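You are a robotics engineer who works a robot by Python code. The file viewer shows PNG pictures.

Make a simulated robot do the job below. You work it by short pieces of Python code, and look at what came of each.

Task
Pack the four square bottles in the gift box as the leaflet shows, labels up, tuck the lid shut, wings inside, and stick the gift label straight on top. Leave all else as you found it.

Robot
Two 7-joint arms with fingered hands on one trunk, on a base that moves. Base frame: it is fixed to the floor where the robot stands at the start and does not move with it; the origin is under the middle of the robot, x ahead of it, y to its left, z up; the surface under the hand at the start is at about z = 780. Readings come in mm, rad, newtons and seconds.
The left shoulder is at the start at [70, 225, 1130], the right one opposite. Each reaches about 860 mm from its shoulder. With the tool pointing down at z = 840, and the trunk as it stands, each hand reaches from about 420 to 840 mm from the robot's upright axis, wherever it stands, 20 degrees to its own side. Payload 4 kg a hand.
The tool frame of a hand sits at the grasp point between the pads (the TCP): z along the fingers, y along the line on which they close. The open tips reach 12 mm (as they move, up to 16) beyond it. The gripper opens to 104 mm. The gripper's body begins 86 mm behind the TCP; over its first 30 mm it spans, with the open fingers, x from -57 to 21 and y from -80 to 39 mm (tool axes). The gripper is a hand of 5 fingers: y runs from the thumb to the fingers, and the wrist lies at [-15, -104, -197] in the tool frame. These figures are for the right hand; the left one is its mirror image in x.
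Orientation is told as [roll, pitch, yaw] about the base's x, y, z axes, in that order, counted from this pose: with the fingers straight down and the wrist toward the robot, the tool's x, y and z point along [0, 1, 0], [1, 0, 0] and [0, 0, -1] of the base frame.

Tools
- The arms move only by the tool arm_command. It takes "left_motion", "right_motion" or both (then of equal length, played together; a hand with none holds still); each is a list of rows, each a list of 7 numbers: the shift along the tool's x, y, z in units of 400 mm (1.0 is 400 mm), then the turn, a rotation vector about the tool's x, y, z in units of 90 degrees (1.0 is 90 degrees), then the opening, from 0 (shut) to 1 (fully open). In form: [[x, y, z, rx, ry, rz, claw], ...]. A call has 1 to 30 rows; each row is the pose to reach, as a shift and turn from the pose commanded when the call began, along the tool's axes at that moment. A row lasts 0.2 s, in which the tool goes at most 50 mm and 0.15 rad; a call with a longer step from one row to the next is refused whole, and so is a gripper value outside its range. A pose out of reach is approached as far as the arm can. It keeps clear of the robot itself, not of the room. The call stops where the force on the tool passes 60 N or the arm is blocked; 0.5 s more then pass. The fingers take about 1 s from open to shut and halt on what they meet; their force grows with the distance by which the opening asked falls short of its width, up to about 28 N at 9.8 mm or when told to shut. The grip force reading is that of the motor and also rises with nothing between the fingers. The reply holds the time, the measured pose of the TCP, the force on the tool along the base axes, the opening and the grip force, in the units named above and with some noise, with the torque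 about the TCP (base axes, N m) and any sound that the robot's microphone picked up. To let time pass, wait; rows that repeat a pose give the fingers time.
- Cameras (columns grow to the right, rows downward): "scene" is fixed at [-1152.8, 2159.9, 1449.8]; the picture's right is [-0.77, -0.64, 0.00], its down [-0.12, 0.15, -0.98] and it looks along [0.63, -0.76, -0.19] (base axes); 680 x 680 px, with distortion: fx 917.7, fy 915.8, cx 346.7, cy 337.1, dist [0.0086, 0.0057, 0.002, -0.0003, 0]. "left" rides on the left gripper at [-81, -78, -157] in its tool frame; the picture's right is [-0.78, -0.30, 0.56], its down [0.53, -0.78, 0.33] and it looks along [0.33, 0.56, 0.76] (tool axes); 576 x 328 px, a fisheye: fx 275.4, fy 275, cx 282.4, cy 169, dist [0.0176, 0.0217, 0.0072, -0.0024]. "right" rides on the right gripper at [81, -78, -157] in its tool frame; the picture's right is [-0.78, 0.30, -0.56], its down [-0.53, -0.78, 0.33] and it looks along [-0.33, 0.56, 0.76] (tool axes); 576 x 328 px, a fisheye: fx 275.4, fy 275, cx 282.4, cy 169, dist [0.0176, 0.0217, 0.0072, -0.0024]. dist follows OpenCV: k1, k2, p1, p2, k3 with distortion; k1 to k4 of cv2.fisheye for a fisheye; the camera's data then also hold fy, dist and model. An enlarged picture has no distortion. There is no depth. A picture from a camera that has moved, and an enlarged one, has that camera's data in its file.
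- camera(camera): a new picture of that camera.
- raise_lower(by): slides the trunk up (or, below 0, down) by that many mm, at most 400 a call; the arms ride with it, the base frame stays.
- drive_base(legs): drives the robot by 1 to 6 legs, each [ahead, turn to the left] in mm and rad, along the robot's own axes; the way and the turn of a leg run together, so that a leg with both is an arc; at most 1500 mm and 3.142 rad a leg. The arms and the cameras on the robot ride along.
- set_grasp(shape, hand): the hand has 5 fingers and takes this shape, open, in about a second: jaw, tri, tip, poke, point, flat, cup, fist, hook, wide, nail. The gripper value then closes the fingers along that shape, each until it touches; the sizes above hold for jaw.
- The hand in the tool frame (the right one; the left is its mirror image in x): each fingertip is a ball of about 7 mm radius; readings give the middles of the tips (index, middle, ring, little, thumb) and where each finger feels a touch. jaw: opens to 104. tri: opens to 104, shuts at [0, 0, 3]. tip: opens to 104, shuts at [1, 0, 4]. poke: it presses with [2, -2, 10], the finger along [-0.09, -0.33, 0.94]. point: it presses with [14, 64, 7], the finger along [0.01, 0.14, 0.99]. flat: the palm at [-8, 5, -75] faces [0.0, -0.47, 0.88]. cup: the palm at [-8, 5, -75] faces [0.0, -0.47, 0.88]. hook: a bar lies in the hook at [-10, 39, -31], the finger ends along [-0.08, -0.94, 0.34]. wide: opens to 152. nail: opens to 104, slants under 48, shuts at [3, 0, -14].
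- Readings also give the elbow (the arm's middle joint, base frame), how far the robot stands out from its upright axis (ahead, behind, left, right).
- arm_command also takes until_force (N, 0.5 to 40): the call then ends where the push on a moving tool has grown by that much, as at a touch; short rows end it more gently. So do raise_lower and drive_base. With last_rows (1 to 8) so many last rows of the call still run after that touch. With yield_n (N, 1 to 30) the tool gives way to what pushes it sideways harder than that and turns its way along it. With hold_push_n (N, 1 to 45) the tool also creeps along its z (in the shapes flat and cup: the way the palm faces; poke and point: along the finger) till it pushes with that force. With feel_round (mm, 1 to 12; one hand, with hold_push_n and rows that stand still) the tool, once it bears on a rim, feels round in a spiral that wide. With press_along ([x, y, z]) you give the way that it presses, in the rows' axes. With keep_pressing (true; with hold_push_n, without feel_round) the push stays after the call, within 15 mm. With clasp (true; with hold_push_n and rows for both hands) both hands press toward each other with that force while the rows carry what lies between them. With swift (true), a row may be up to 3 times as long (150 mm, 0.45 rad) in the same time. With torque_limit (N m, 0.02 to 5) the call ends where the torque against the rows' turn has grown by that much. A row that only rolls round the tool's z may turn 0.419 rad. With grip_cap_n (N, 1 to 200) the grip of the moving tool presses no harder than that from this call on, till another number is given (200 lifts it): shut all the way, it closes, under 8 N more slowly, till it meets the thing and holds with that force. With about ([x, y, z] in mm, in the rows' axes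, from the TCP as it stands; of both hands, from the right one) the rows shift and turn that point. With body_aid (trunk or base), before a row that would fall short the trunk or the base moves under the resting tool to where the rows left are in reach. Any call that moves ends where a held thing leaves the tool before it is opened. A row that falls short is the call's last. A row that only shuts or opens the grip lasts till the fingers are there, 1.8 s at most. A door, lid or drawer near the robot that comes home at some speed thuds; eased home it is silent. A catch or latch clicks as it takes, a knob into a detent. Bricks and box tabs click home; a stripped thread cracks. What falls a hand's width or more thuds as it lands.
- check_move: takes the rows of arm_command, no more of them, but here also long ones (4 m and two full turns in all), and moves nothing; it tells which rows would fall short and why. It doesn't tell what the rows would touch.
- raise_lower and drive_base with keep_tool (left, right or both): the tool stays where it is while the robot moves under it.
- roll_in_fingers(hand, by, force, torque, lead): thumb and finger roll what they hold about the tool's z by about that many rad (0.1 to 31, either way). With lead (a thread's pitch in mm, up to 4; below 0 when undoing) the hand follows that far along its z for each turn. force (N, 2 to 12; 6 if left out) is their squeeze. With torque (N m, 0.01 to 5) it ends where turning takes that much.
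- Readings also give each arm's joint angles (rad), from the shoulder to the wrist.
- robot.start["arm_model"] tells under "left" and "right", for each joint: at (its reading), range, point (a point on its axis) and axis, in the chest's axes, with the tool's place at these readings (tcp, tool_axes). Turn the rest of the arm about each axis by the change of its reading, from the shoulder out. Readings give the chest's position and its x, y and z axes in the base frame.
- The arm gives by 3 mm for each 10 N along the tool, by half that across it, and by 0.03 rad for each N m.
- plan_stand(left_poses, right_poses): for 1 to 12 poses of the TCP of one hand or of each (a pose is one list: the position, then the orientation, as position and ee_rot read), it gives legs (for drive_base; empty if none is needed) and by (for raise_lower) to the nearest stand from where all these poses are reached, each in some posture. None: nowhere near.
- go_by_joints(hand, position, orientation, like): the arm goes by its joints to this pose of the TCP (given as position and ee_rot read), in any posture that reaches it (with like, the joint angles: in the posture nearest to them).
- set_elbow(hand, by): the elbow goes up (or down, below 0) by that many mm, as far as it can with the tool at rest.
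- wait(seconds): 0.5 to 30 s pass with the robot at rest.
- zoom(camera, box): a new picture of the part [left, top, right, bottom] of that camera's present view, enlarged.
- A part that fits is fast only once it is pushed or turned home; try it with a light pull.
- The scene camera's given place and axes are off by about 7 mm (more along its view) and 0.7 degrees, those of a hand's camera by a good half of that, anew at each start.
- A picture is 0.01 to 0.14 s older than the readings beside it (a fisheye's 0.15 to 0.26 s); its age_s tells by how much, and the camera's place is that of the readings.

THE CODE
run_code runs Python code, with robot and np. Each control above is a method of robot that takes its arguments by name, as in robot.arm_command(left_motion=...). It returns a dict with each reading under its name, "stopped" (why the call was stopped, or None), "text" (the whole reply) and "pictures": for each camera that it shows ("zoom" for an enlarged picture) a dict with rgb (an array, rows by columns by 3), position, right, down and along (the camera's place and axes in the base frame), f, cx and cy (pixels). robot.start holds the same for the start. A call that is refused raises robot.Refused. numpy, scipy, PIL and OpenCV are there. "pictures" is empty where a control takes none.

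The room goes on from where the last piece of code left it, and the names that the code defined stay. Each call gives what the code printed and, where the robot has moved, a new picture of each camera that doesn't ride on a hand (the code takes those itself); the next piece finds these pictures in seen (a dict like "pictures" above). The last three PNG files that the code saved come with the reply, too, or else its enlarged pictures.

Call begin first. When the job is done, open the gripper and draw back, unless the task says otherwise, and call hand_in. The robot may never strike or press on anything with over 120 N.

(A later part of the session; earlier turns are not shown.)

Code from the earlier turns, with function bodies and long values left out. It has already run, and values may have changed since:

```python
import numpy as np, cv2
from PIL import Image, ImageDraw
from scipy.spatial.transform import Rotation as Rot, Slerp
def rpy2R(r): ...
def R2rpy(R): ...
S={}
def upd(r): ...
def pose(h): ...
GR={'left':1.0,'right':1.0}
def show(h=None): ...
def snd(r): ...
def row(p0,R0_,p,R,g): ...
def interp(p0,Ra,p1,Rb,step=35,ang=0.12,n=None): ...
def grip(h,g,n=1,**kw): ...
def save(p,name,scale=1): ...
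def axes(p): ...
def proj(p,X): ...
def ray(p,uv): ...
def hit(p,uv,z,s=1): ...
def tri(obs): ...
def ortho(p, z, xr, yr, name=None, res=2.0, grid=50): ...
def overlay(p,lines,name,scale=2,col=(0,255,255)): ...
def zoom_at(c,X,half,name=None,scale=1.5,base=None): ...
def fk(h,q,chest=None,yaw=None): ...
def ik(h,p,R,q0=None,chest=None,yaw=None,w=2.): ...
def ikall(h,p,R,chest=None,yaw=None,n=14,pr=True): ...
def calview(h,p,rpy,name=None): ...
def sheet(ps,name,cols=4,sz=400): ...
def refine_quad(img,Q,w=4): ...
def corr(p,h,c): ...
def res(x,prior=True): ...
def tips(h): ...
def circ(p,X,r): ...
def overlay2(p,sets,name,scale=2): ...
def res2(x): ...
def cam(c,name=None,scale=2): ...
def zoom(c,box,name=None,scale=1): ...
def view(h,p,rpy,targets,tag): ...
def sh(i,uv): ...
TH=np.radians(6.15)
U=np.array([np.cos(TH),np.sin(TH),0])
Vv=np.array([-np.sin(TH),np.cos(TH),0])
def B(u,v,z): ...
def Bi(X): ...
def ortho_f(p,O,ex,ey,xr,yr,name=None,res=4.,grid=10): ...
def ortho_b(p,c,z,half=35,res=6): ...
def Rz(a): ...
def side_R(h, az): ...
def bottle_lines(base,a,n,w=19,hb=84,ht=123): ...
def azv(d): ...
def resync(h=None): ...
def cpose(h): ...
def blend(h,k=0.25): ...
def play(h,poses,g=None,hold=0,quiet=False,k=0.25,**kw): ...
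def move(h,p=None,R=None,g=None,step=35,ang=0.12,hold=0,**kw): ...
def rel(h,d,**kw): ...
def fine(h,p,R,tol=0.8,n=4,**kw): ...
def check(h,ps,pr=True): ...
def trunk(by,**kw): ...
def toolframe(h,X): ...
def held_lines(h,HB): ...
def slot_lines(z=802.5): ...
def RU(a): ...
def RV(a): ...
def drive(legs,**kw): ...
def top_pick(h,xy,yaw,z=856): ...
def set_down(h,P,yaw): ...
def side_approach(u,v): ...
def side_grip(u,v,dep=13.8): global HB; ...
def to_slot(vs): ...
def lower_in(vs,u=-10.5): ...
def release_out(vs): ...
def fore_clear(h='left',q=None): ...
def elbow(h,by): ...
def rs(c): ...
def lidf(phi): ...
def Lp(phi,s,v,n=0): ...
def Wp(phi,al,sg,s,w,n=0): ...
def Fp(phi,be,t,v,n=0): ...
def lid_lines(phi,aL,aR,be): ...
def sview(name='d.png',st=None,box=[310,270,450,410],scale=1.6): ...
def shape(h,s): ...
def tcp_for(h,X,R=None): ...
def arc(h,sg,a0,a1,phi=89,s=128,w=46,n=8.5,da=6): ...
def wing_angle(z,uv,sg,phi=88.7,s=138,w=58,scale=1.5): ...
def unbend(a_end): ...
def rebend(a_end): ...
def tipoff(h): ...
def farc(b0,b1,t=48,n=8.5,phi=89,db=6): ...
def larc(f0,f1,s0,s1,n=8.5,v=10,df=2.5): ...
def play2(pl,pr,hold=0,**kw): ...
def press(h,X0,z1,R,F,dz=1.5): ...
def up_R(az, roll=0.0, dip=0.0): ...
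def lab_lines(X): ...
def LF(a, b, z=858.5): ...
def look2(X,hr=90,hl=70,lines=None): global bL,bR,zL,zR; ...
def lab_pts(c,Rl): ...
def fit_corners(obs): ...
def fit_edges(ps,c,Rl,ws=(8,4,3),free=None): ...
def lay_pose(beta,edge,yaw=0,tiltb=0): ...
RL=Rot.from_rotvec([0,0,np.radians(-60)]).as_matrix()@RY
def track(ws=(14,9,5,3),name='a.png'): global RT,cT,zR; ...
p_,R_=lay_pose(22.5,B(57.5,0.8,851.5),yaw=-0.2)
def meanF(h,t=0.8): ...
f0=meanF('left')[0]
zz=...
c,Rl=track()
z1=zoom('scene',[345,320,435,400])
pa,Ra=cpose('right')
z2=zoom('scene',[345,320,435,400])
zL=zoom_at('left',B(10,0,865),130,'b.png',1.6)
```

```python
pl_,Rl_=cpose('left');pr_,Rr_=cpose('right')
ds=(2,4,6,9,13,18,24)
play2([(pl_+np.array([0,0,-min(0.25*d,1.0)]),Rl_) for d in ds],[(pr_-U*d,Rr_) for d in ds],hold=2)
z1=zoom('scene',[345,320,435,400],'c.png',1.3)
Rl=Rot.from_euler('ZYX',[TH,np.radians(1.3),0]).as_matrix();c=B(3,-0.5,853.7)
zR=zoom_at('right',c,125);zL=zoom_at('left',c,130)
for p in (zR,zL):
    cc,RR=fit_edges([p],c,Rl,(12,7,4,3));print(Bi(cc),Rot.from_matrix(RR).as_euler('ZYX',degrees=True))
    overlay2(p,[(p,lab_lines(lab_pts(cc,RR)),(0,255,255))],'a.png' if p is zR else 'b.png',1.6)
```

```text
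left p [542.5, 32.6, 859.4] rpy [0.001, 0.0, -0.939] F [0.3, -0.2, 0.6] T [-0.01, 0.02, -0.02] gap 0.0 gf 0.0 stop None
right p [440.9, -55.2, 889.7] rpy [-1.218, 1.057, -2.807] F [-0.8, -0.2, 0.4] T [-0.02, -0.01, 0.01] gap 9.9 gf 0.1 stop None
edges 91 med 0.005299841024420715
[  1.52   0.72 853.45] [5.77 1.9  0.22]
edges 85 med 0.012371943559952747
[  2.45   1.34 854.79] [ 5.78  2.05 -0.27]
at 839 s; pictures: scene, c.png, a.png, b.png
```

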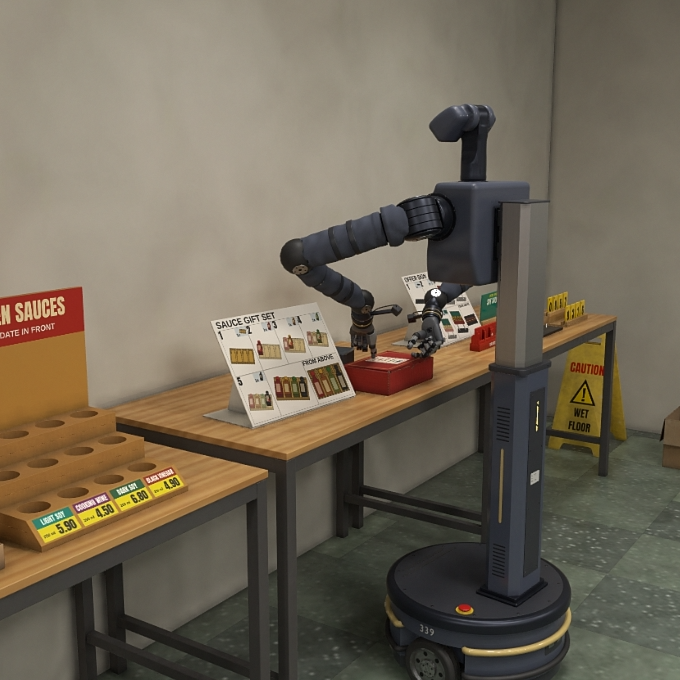

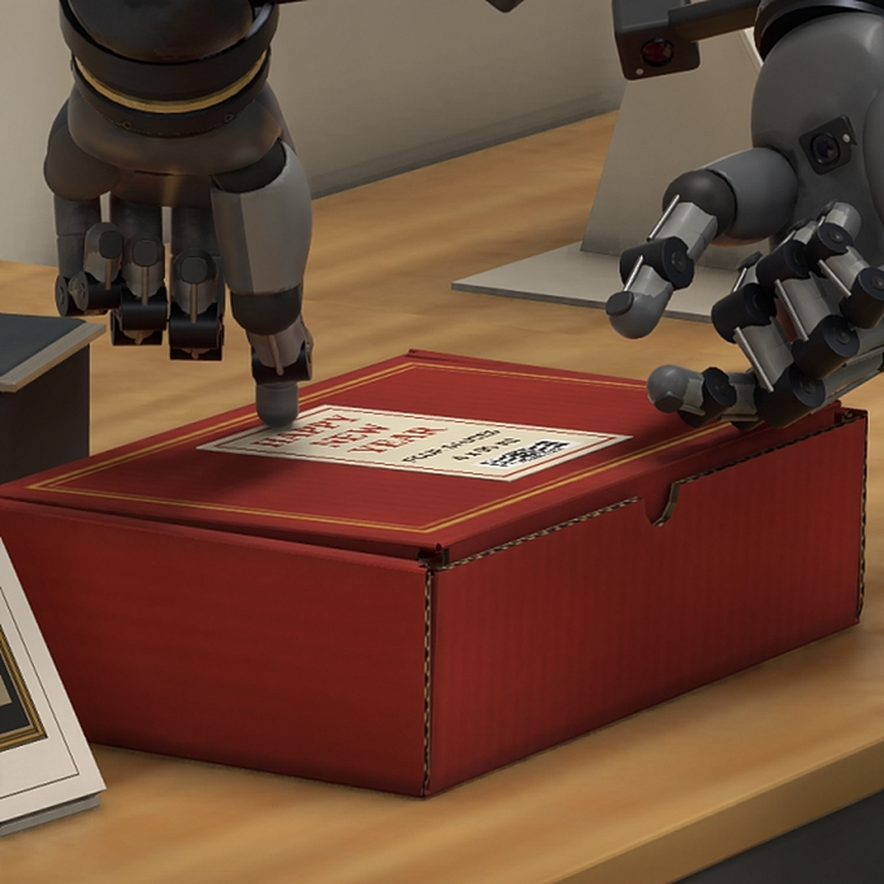

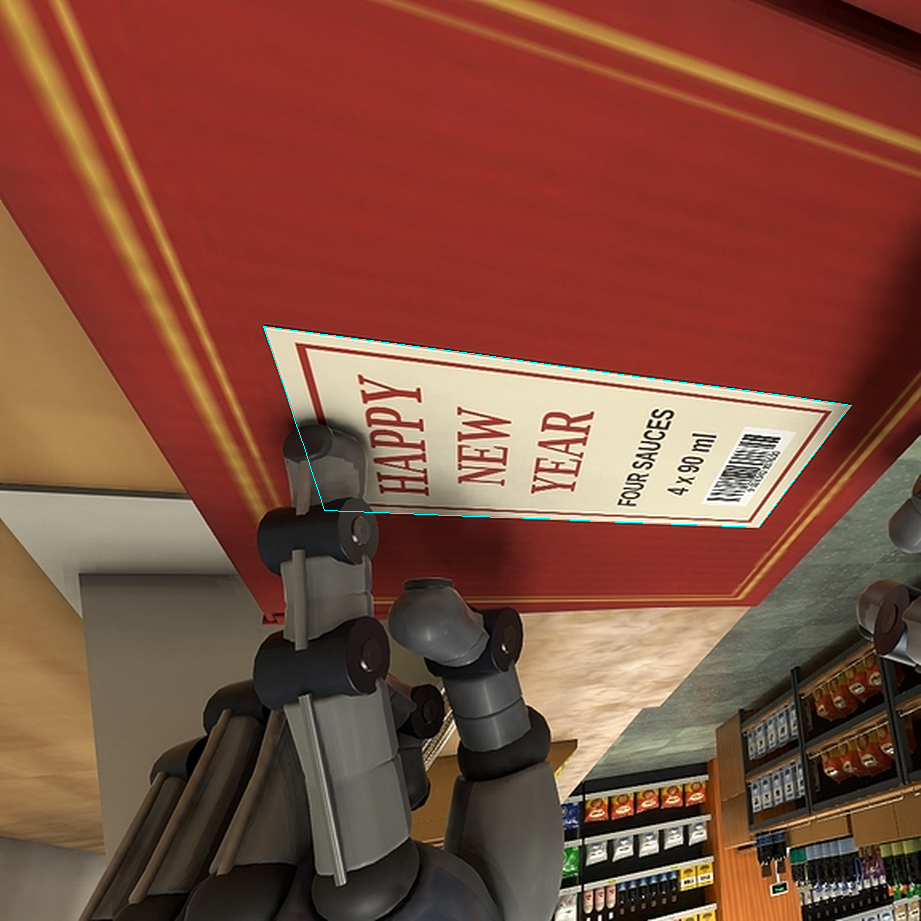

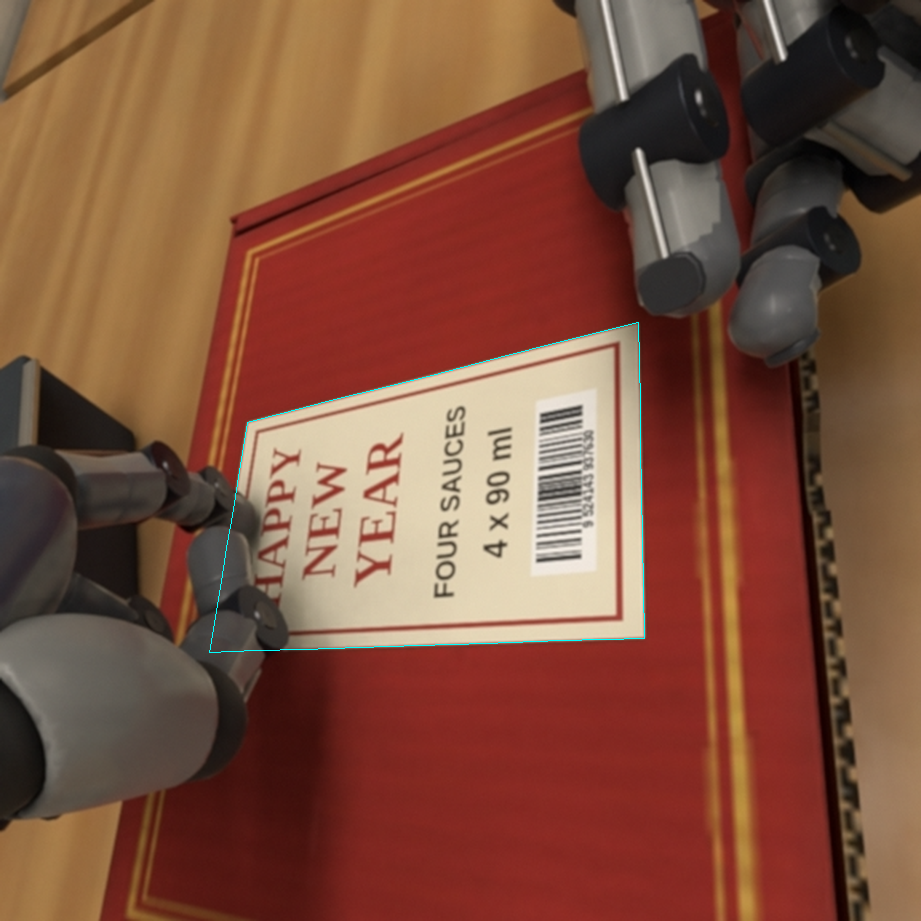

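```python
pr_,Rr_=cpose('right')
move('right',pr_+np.array([-5,-20,40]),Rr_,step=15,quiet=True)
move('right',B(-60,-150,985),up_R(96,10),step=30)
def dab(u,v,F=8,n=10,R=None):
    R=RL if R is None else R
    ztop=852+(84-u)*np.tan(np.radians(2))+7
    move('left',tcp_for('left',B(u,v,874),R),R,step=20,quiet=True)
    play('left',interp(*cpose('left'),tcp_for('left',B(u,v,846),R),R,2.5,0.1),until_force=3,quiet=True,k=0)
    resync('left')
    r=upd(robot.arm_command(left_motion=[[0,0,0,0,0,0,GR['left']]]*n,hold_push_n=F));resync('left')
    print((u,v),Bi(tips('left')[0]),r.get('left_mean force'),r['stopped'],[l for l in r['text'].split('\n') if any(w in l.lower() for w in('sound','heard','click','thud'))])
    pa,Ra=cpose('left')
    play('left',[(pa+np.array([0,0,d]),Ra) for d in (3,7,12,20)],quiet=True)
pa,Ra=cpose('left');move('left',pa+np.array([0,0,15]),Ra,step=5,quiet=True)
dab(1,1,9,14)
z1=zoom('scene',[345,330,435,400],'c.png',1.3)
zL=zoom_at('left',c,130)
cc,RR=fit_edges([zL],c,Rl,(12,7,4,3));print(Bi(cc),Rot.from_matrix(RR).as_euler('ZYX',degrees=True))
overlay2(zL,[],'b.png',1.6);
```

```text
right p [471.6, -187.9, 984.1] rpy [-1.593, 1.399, -3.051] F [-0.2, -0.1, -0.3] T [-0.01, 0.04, 0.02] gap 9.9 gf 0.2 stop None
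   >> left_touch: [[-13.8, 62.6, 6.6], -, -, -, -]
   >> stopped in row 11 (left hand): the force on the tool changed by as much as was asked; the commanded pose now lies on the row's line, as far along as the tool got
(1, 1) [  2.09  -2.05 854.06] [-0.87, 2.7, 7.5] None []
edges 75 med 0.002589308951658431
[  2.5    1.45 856.79] [ 5.82  2.11 -0.09]
at 850 s; pictures: scene, c.png, b.png
```

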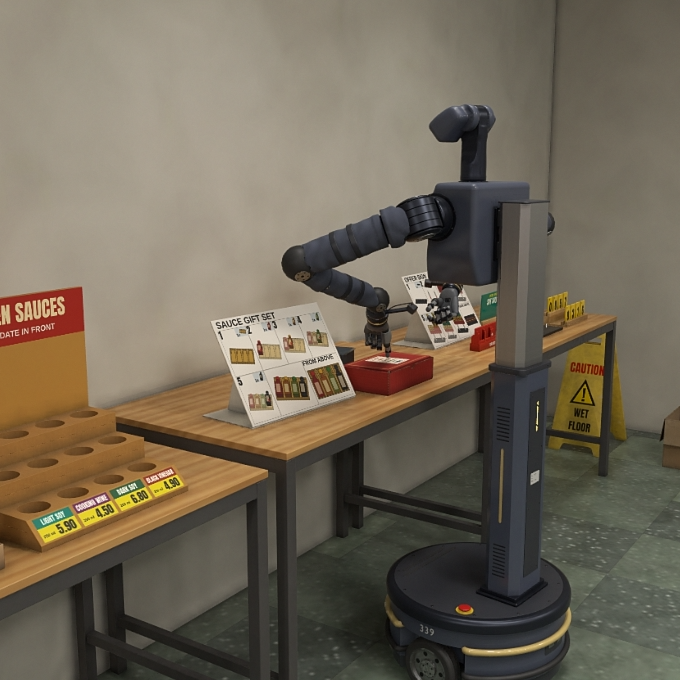

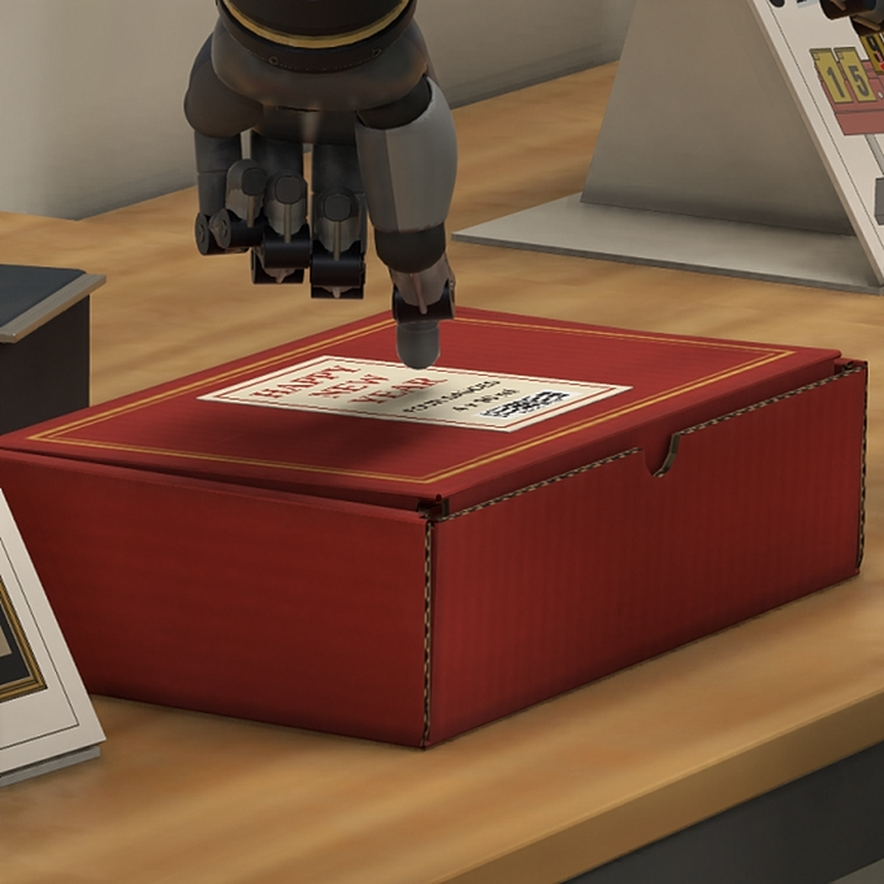

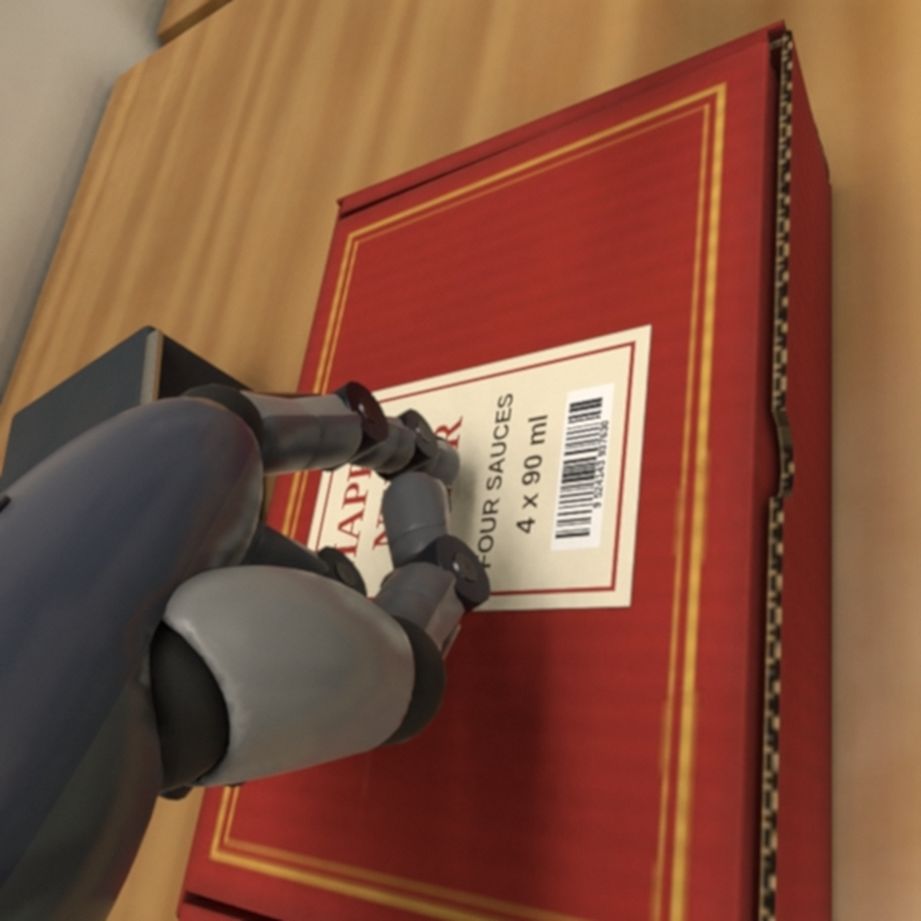

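```python
for u,v in [(45,27),(45,-24),(1,-24),(-42,-24),(-42,27),(1,27),(25,1),(-25,1)]:
    dab(u,v,9,12)
move('left',tcp_for('left',B(30,50,930),RL),RL,step=20,hold=1)
upd(robot.wait(seconds=1))
z1=zoom('scene',[345,330,435,400],'c.png',1.3)
zL=zoom_at('left',c,130)
cc,RR=fit_edges([zL],c,Rl,(12,7,4,3));print(Bi(cc),Rot.from_matrix(RR).as_euler('ZYX',degrees=True))
overlay2(zL,[],'b.png',1.6);
zR=zoom_at('right',c,130,'a.png',1.6)
```

```text
>> left_touch: [[-14.6, 63.4, 6.5], -, -, -, -]
   >> stopped in row 8 (left hand): the force on the tool changed by as much as was asked; the commanded pose now lies on the row's line, as far along as the tool got
(45, 27) [ 45.09  26.29 854.06] [-0.31, 2.42, 7.17] None []
   >> left_touch: [[-13.9, 63.2, 5.4], -, -, -, -]
   >> stopped in row 7 (left hand): the force on the tool changed by as much as was asked; the commanded pose now lies on the row's line, as far along as the tool got
(45, -24) [ 45.8 -26.1 855.2] [-0.87, 2.37, 6.46] None []
   >> left_touch: [[-14.1, 62.7, 5.8], -, -, -, -]
   >> stopped in row 9 (left hand): the force on the tool changed by as much as was asked; the commanded pose now lies on the row's line, as far along as the tool got
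(1, -24) [  1.97 -26.12 854.58] [-1.15, 2.28, 7.6] None []
   >> left_touch: [[-13.8, 63.6, 5.6], -, -, -, -]
   >> stopped in row 9 (left hand): the force on the tool changed by as much as was asked; the commanded pose now lies on the row's line, as far along as the tool got
(-42, -24) [-42.21 -24.63 852.38] [-0.53, 2.48, 7.72] None []
   >> left_touch: [[-13.0, 63.1, 5.8], -, -, -, -]
   >> stopped in row 10 (left hand): the force on the tool changed by as much as was asked; the commanded pose now lies on the row's line, as far along as the tool got
(-42, 27) [-41.31  27.16 852.54] [-1.04, 2.54, 7.54] None []
   >> left_touch: [[-13.4, 62.9, 5.9], -, -, -, -]
   >> stopped in row 9 (left hand): the force on the tool changed by as much as was asked; the commanded pose now lies on the row's line, as far along as the tool got
(1, 27) [  2.02  24.75 853.14] [-0.69, 2.3, 7.25] None []
   >> left_touch: [[-14.7, 62.9, 5.3], -, -, -, -]
   >> stopped in row 8 (left hand): the force on the tool changed by as much as was asked; the commanded pose now lies on the row's line, as far along as the tool got
(25, 1) [ 25.81  -0.74 854.56] [-1.37, 1.95, 7.67] None []
   >> left_touch: [[-12.8, 62.8, 4.6], -, -, -, -]
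   >> stopped in row 9 (left hand): the force on the tool changed by as much as was asked; the commanded pose now lies on the row's line, as far along as the tool got
(-25, 1) [-25.33  -0.11 855.14] [-0.36, 2.27, 7.61] None []
left p [514.2, 78.5, 926.7] rpy [-0.002, 0.012, -0.936] F [-0.1, 0.5, -0.7] T [0.07, -0.01, 0.01] gap 96.1 gf 0.1 stop None
edges 120 med 0.0025025687770809935
[  2.56   2.5  854.54] [ 5.82  2.26 -0.11]
at 911 s; pictures: scene, c.png, b.png, a.png
```

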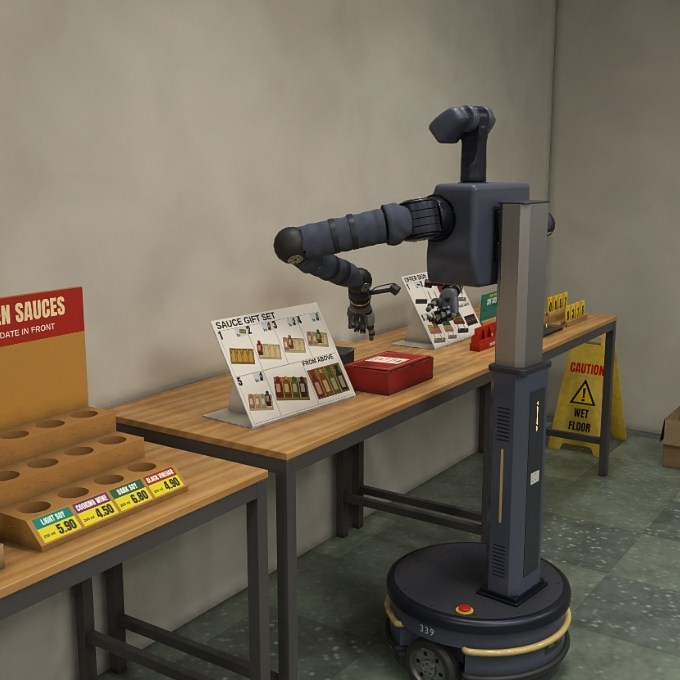

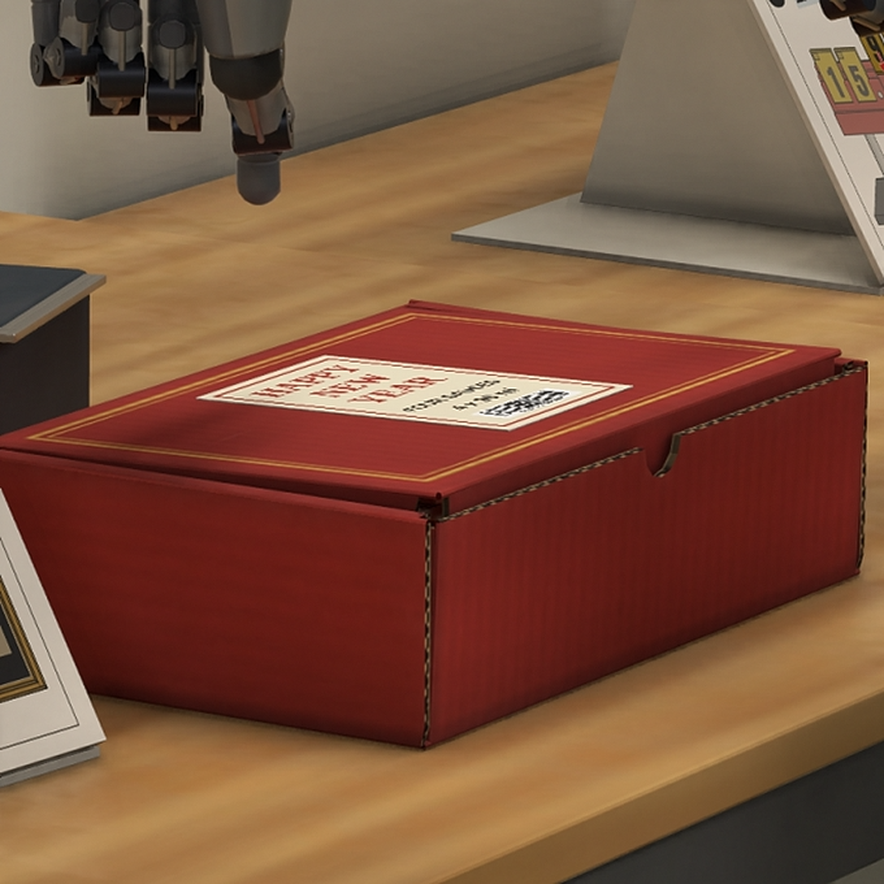

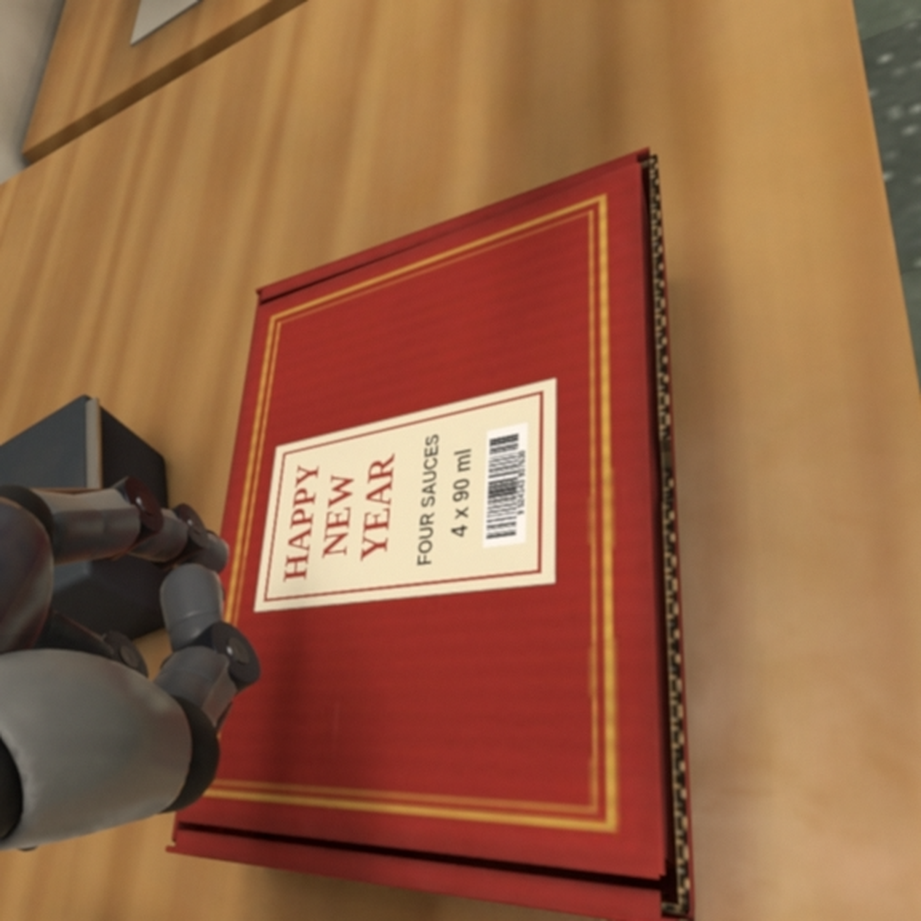

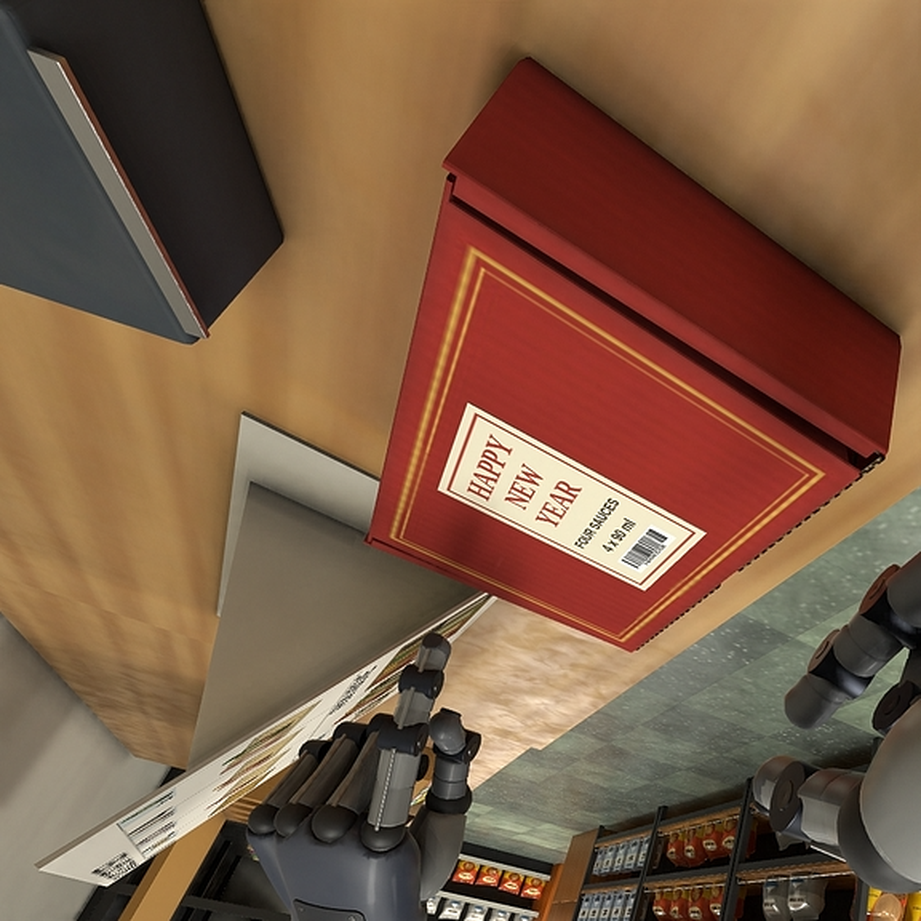

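```python
def lidcorner():
    z=zoom('scene',[370,355,410,395]);return z
def touch_lid(u,v,F,R,n=8):
    move('left',tcp_for('left',B(u,v,876),R),R,step=20,quiet=True)
    play('left',interp(*cpose('left'),tcp_for('left',B(u,v,846),R),R,2.5,0.1),until_force=3,quiet=True,k=0);resync('left')
    r=upd(robot.arm_command(left_motion=[[0,0,0,0,0,0,GR['left']]]*n,hold_push_n=F));resync('left');print(Bi(tips('left')[0]),r.get('left_mean force'))
def drag(dvec,F,n=6,hold=3):
    pa,Ra=cpose('left')
    rows=[row(pa,Ra,pa+dvec*s,Ra,GR['left']) for s in list(np.linspace(0,1,n+1)[1:])+[1]*hold]
    r=upd(robot.arm_command(left_motion=rows,hold_push_n=F));resync('left');f=np.array(r.get('left_mean force'))
    print('tip',Bi(tips('left')[0]),'F uvz',np.round([f@U,f@Vv,f[2]],2),r['stopped'])
zA=zoom('scene',[365,345,415,375])
touch_lid(10,-5,4,RL)
drag(Vv*6,4);drag(Vv*6,4)
zB=zoom('scene',[365,345,415,375])
pa,Ra=cpose('left');play('left',[(pa+np.array([0,0,d]),Ra) for d in np.arange(1,13,0.7)],quiet=True)
move('left',tcp_for('left',B(30,50,930),RL),RL,step=20,hold=1)
upd(robot.wait(seconds=1))
zC=zoom('scene',[365,345,415,375])
sheet([zA,zC],'c.png',2,700)
zL=zoom_at('left',c,130)
cc,RR=fit_edges([zL],c,Rl,(12,7,4,3));print(Bi(cc),Rot.from_matrix(RR).as_euler('ZYX',degrees=True))
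```

```text
>> left_touch: [[-12.8, 62.6, 5.6], -, -, -, -]
   >> stopped in row 10 (left hand): the force on the tool changed by as much as was asked; the commanded pose now lies on the row's line, as far along as the tool got
[ 11.97  -6.55 854.29] [-0.65, 0.6, 2.91]
tip [ 11.68  -2.12 854.77] F uvz [-0.04 -1.57  4.45] None
tip [ 10.94   5.   855.38] F uvz [-0.28 -1.47  4.59] None
left p [513.4, 81.1, 928.1] rpy [0.003, 0.005, -0.94] F [0.0, -0.6, -0.7] T [0.0, 0.03, -0.02] gap 96.0 gf 0.0 stop None
edges 120 med 0.007358925424107099
[  2.27   2.22 856.69] [ 5.8   2.27 -0.13]
at 927 s; pictures: scene, c.png
```

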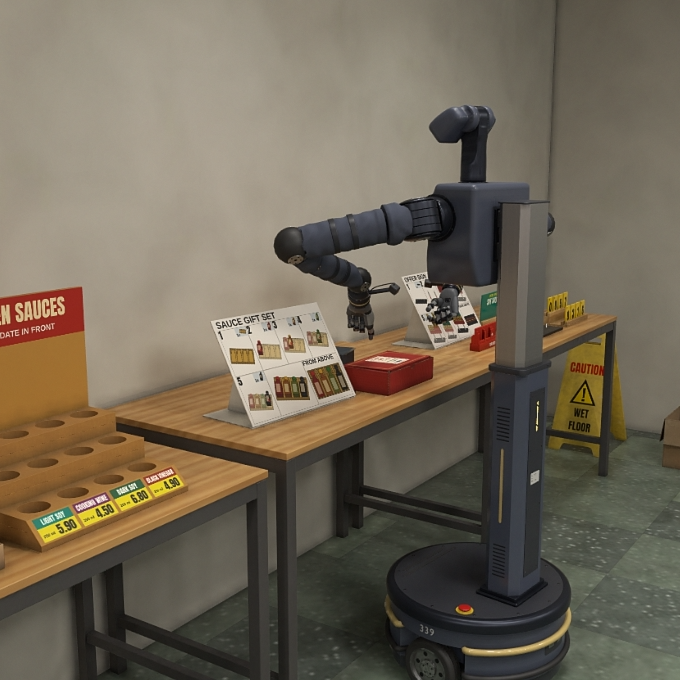

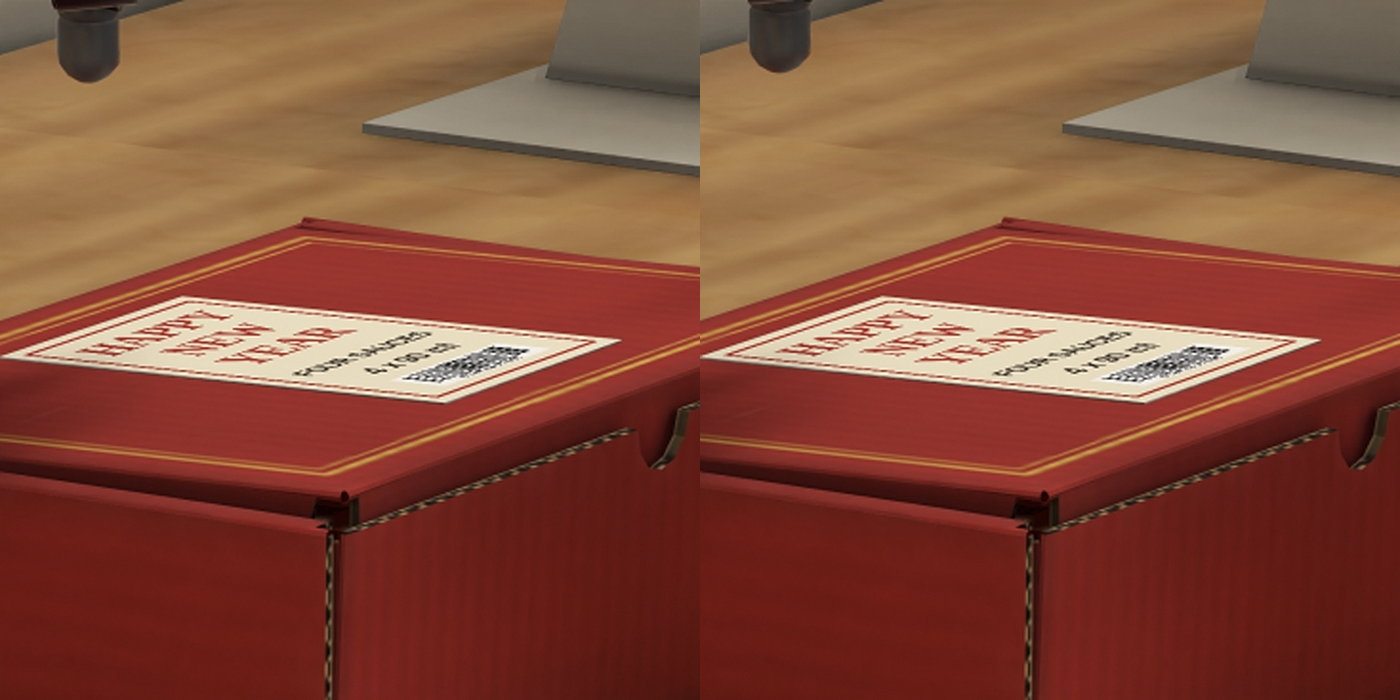

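```python
move('left',tcp_for('left',B(-68,55,885),RL),RL,step=20,hold=1)
f0=meanF('left',3)[0];print(f0)
for zz in [866,864,862,860,858,856,854,853,852,853,854,856,858,860,862,864,866]:
    move('left',tcp_for('left',B(-68,55,zz),RL),RL,step=4,hold=1,quiet=True,k=0)
    f,t=meanF('left',2.5);f=f-f0;print(zz,Bi(tips('left')[0]),np.round([f@U,f@Vv,f[2]],2),t is not None)
```

```text
left p [417.1, 73.5, 882.9] rpy [0.002, 0.007, -0.941] F [0.2, 0.5, 0.0] T [0.01, -0.01, -0.02] gap 96.0 gf 0.2 stop None
[-0.07  0.1  -0.03]
866 [-68.24  54.77 863.64] [-0.05 -0.18  0.06] False
864 [-67.56  53.59 863.24] [ 0.03  0.03 -0.19] False
862 [-65.83  53.73 862.74] [-0.13  0.08  0.44] True
860 [-65.81  54.73 857.95] [ 0.   -0.15  0.47] True
858 [-66.02  53.67 858.19] [0.24 0.25 0.68] True
856 [-68.29  53.84 855.46] [ 0.06 -0.19  0.62] True
854 [-67.6   53.44 852.36] [-0.27 -0.13  0.7 ] True
853 [-66.84  54.61 853.39] [ 0.14 -0.38  1.56] True
852 [-67.42  54.55 850.84] [-0.33  0.33  2.65] True
853 [-66.08  54.65 851.62] [ 0.05 -0.07  2.02] True
854 [-66.4   54.58 853.32] [-0.3  -0.32  0.73] True
856 [-64.93  53.64 855.14] [-0.1  -0.06  0.78] True
858 [-67.04  54.67 856.22] [-0.03  0.04  0.5 ] True
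860 [-65.08  56.02 858.48] [ 0.05 -0.48  0.72] True
862 [-66.28  55.15 861.08] [0.16 0.   0.62] True
864 [-67.59  54.55 862.87] [-0.09 -0.2   0.5 ] True
866 [-66.9   54.86 864.52] [ 0.25 -0.21  0.02] False
at 986 s; pictures: scene
```

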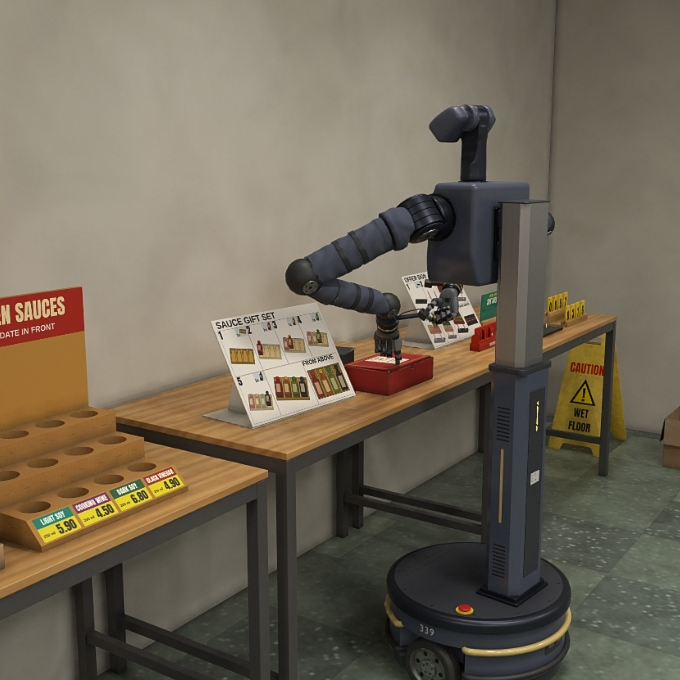

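```python
def lid_angle():
    move('left',tcp_for('left',B(30,50,930),RL),RL,step=20,hold=1,quiet=True)
    upd(robot.wait(seconds=1))
    z=zoom_at('left',c,130)
    cc,RR=fit_edges([z],c,Rl,(12,7,4,3));print('label',Bi(cc),Rot.from_matrix(RR).as_euler('ZYX',degrees=True));return z
def lift_slow():
    pa,Ra=cpose('left');play('left',[(pa+np.array([0,0,d]),Ra) for d in np.arange(1,20,1.0)],quiet=True)
zA=zoom('scene',[340,345,440,400])
touch_lid(-45,58,9,RL,n=12)
drag(-U*4,9);drag(-U*4,9)
zB=zoom('scene',[340,345,440,400])
lift_slow();lid_angle()
zC=zoom('scene',[340,345,440,400])
Image.fromarray(np.hstack([zA['rgb'],zB['rgb'],zC['rgb']])).save('c.png')
```

```text
>> left_touch: [[-13.3, 61.6, 5.3], -, -, -, -]
   >> stopped in row 11 (left hand): the force on the tool changed by as much as was asked; the commanded pose now lies on the row's line, as far along as the tool got
[-44.42  57.48 853.26] [-0.05, 2.06, 7.8]
tip [-46.34  56.73 850.98] F uvz [2.03 2.68 8.82] None
tip [-49.8   56.3  851.17] F uvz [3.61 0.79 8.68] None
edges 120 med 0.01836886427073172
label [  1.8    3.02 856.91] [ 5.8   2.18 -0.09]
at 1004 s; pictures: scene
```

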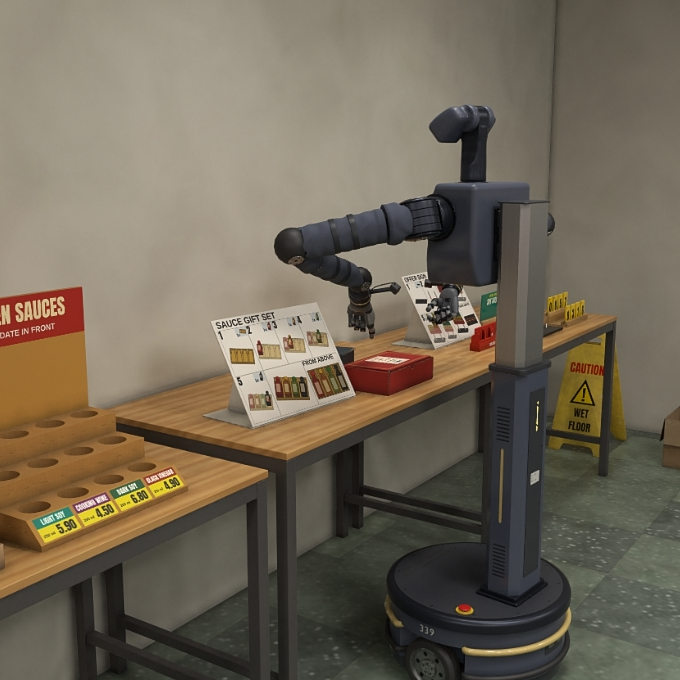

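```python
sheet([zA,zB,zC],'c.png',3,600)
z1=zoom_at('left',B(-82,125,850),28);z2=zoom_at('left',B(-82,0,850),28);z3=zoom_at('right',B(-82,-125,850),28);z4=zoom_at('right',B(84,-125,850),28)
sheet([z1,z2,z3,z4],'a.png',2,576)
```

```text
at 1004 s; pictures: c.png, a.png
```

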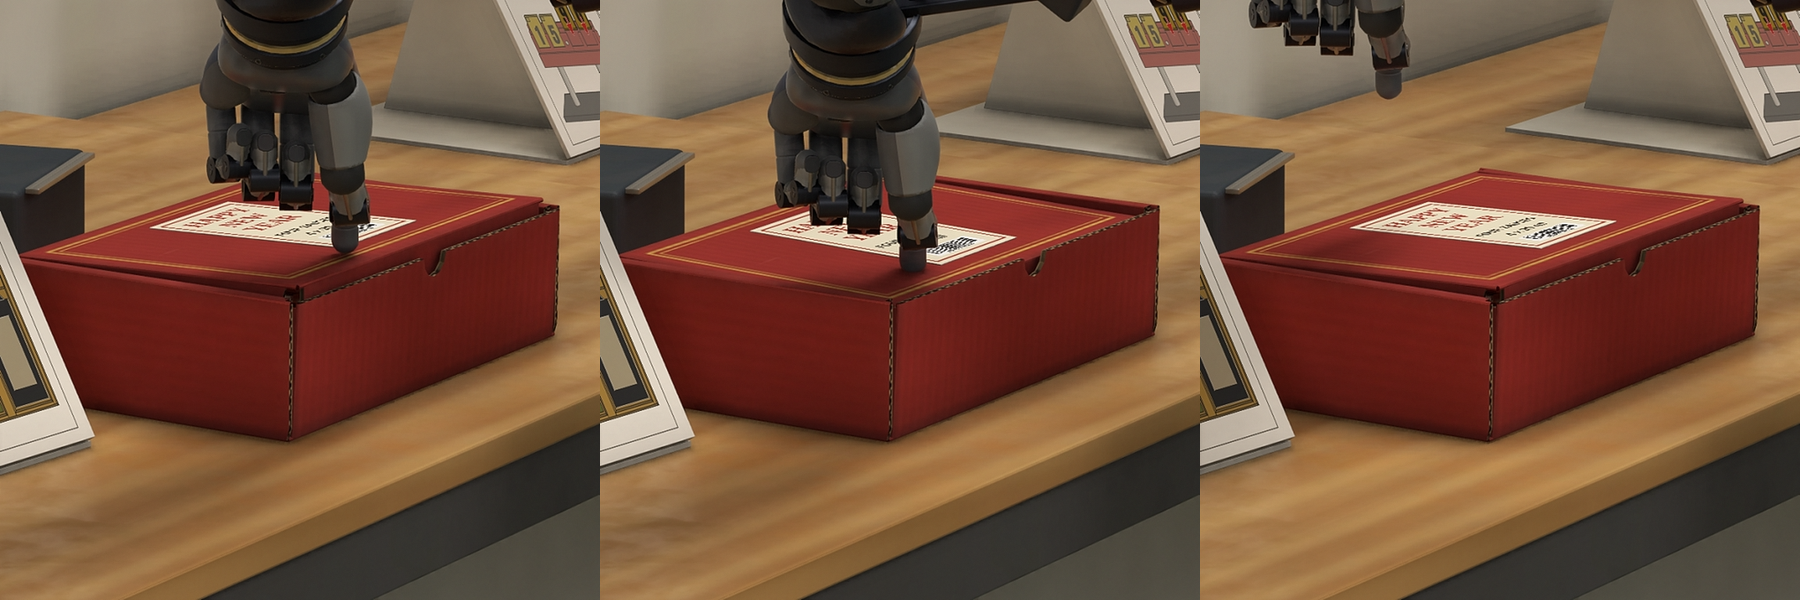

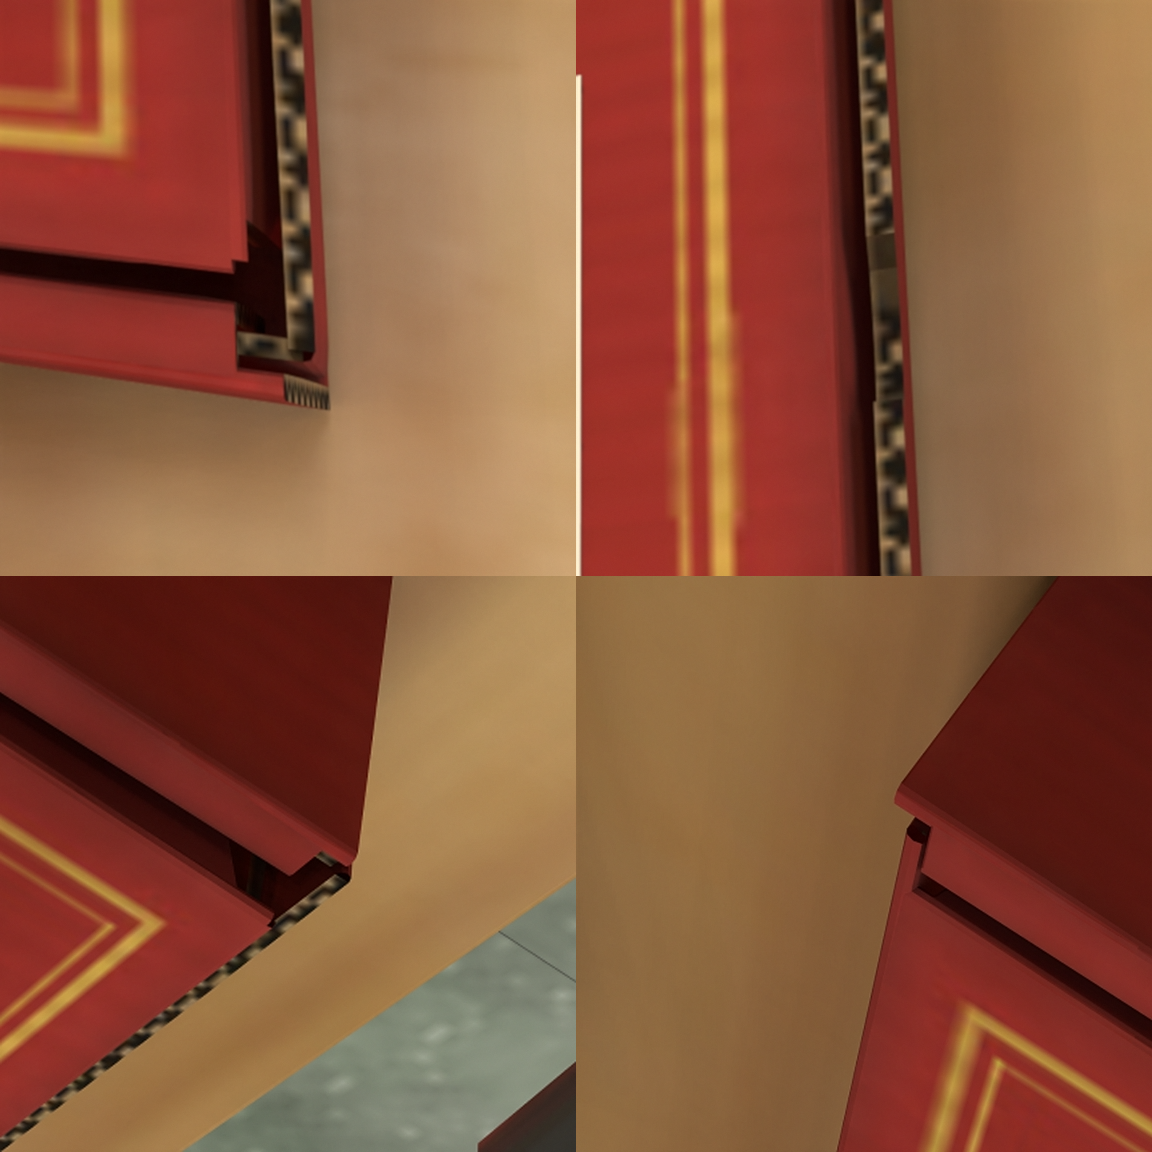

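```python
Rv=up_R(96.0,0,25)
camoff=np.array([81,-78,-157.])
pv=B(-81,-165,985)-Rv@camoff
print(Bi(pv),Bi(pv+Rv@np.array([-15,-104,-197])))
for q in [(0,50,-35),(-58,40,-80),(0,20,10)]: print(Bi(pv+Rv@np.array(q)))
check('right',[(pv,Rv)])
```

```text
[-161.71  -55.46  847.96] [-177.07 -190.01 1025.47]
[-161.85 -108.31  817.43]
[-219.95 -144.72  845.51]
[-161.71  -54.85  825.6 ]
every row is in reach
at 1004 s; pictures: scene
```

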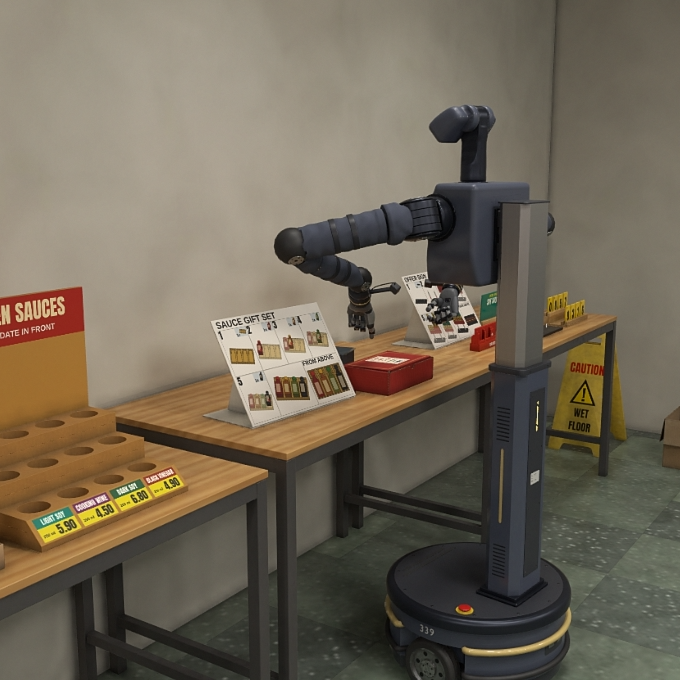

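```python
drive([[-120,0]])
move('left',tcp_for('left',B(-50,58,900),RL),RL,step=30)
move('right',pv+np.array([0,0,90]),Rv,step=30)
move('right',pv,Rv,step=20,hold=2,until_force=5)
upd(robot.wait(seconds=1))
def boost(p,g=0.5): return (255*(p['rgb']/255.)**g).astype(np.uint8)
b=cam('right','b.png')
s1=zoom_at('right',B(-81,-123,835),28)
touch_lid(-50,58,3,RL)
s2=zoom_at('right',B(-81,-123,835),28)
sheet([boost(s1),boost(s2)],'a.png',2,800)
print(Bi(s1['position']))
```

```text
robot [35.7, 0.2, -0.01] [33.8, 0.3, 1310.0]
left p [433.6, 78.9, 898.2] rpy [0.0, -0.001, -0.944] F [-0.9, -0.7, 0.2] T [0.0, -0.01, 0.02] gap 95.7 gf 0.1 stop None
right p [361.2, -106.7, 937.9] rpy [-0.007, 1.133, -1.471] F [-0.1, -0.3, 0.5] T [0.02, -0.01, -0.01] gap 9.9 gf 0.1 stop None
right p [361.4, -105.9, 847.2] rpy [-0.01, 1.135, -1.475] F [1.6, 0.0, 0.7] T [0.02, 0.0, 0.01] gap 9.9 gf 0.0 stop None
   >> left_touch: [[-14.1, 63.4, 5.6], -, -, -, -]
   >> stopped in row 12 (left hand): the force on the tool changed by as much as was asked; the commanded pose now lies on the row's line, as far along as the tool got
[-47.84  58.22 854.26] [-0.1, 0.67, 2.37]
[ -78.78 -162.56  984.22]
at 1018 s; pictures: scene, b.png, a.png
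```

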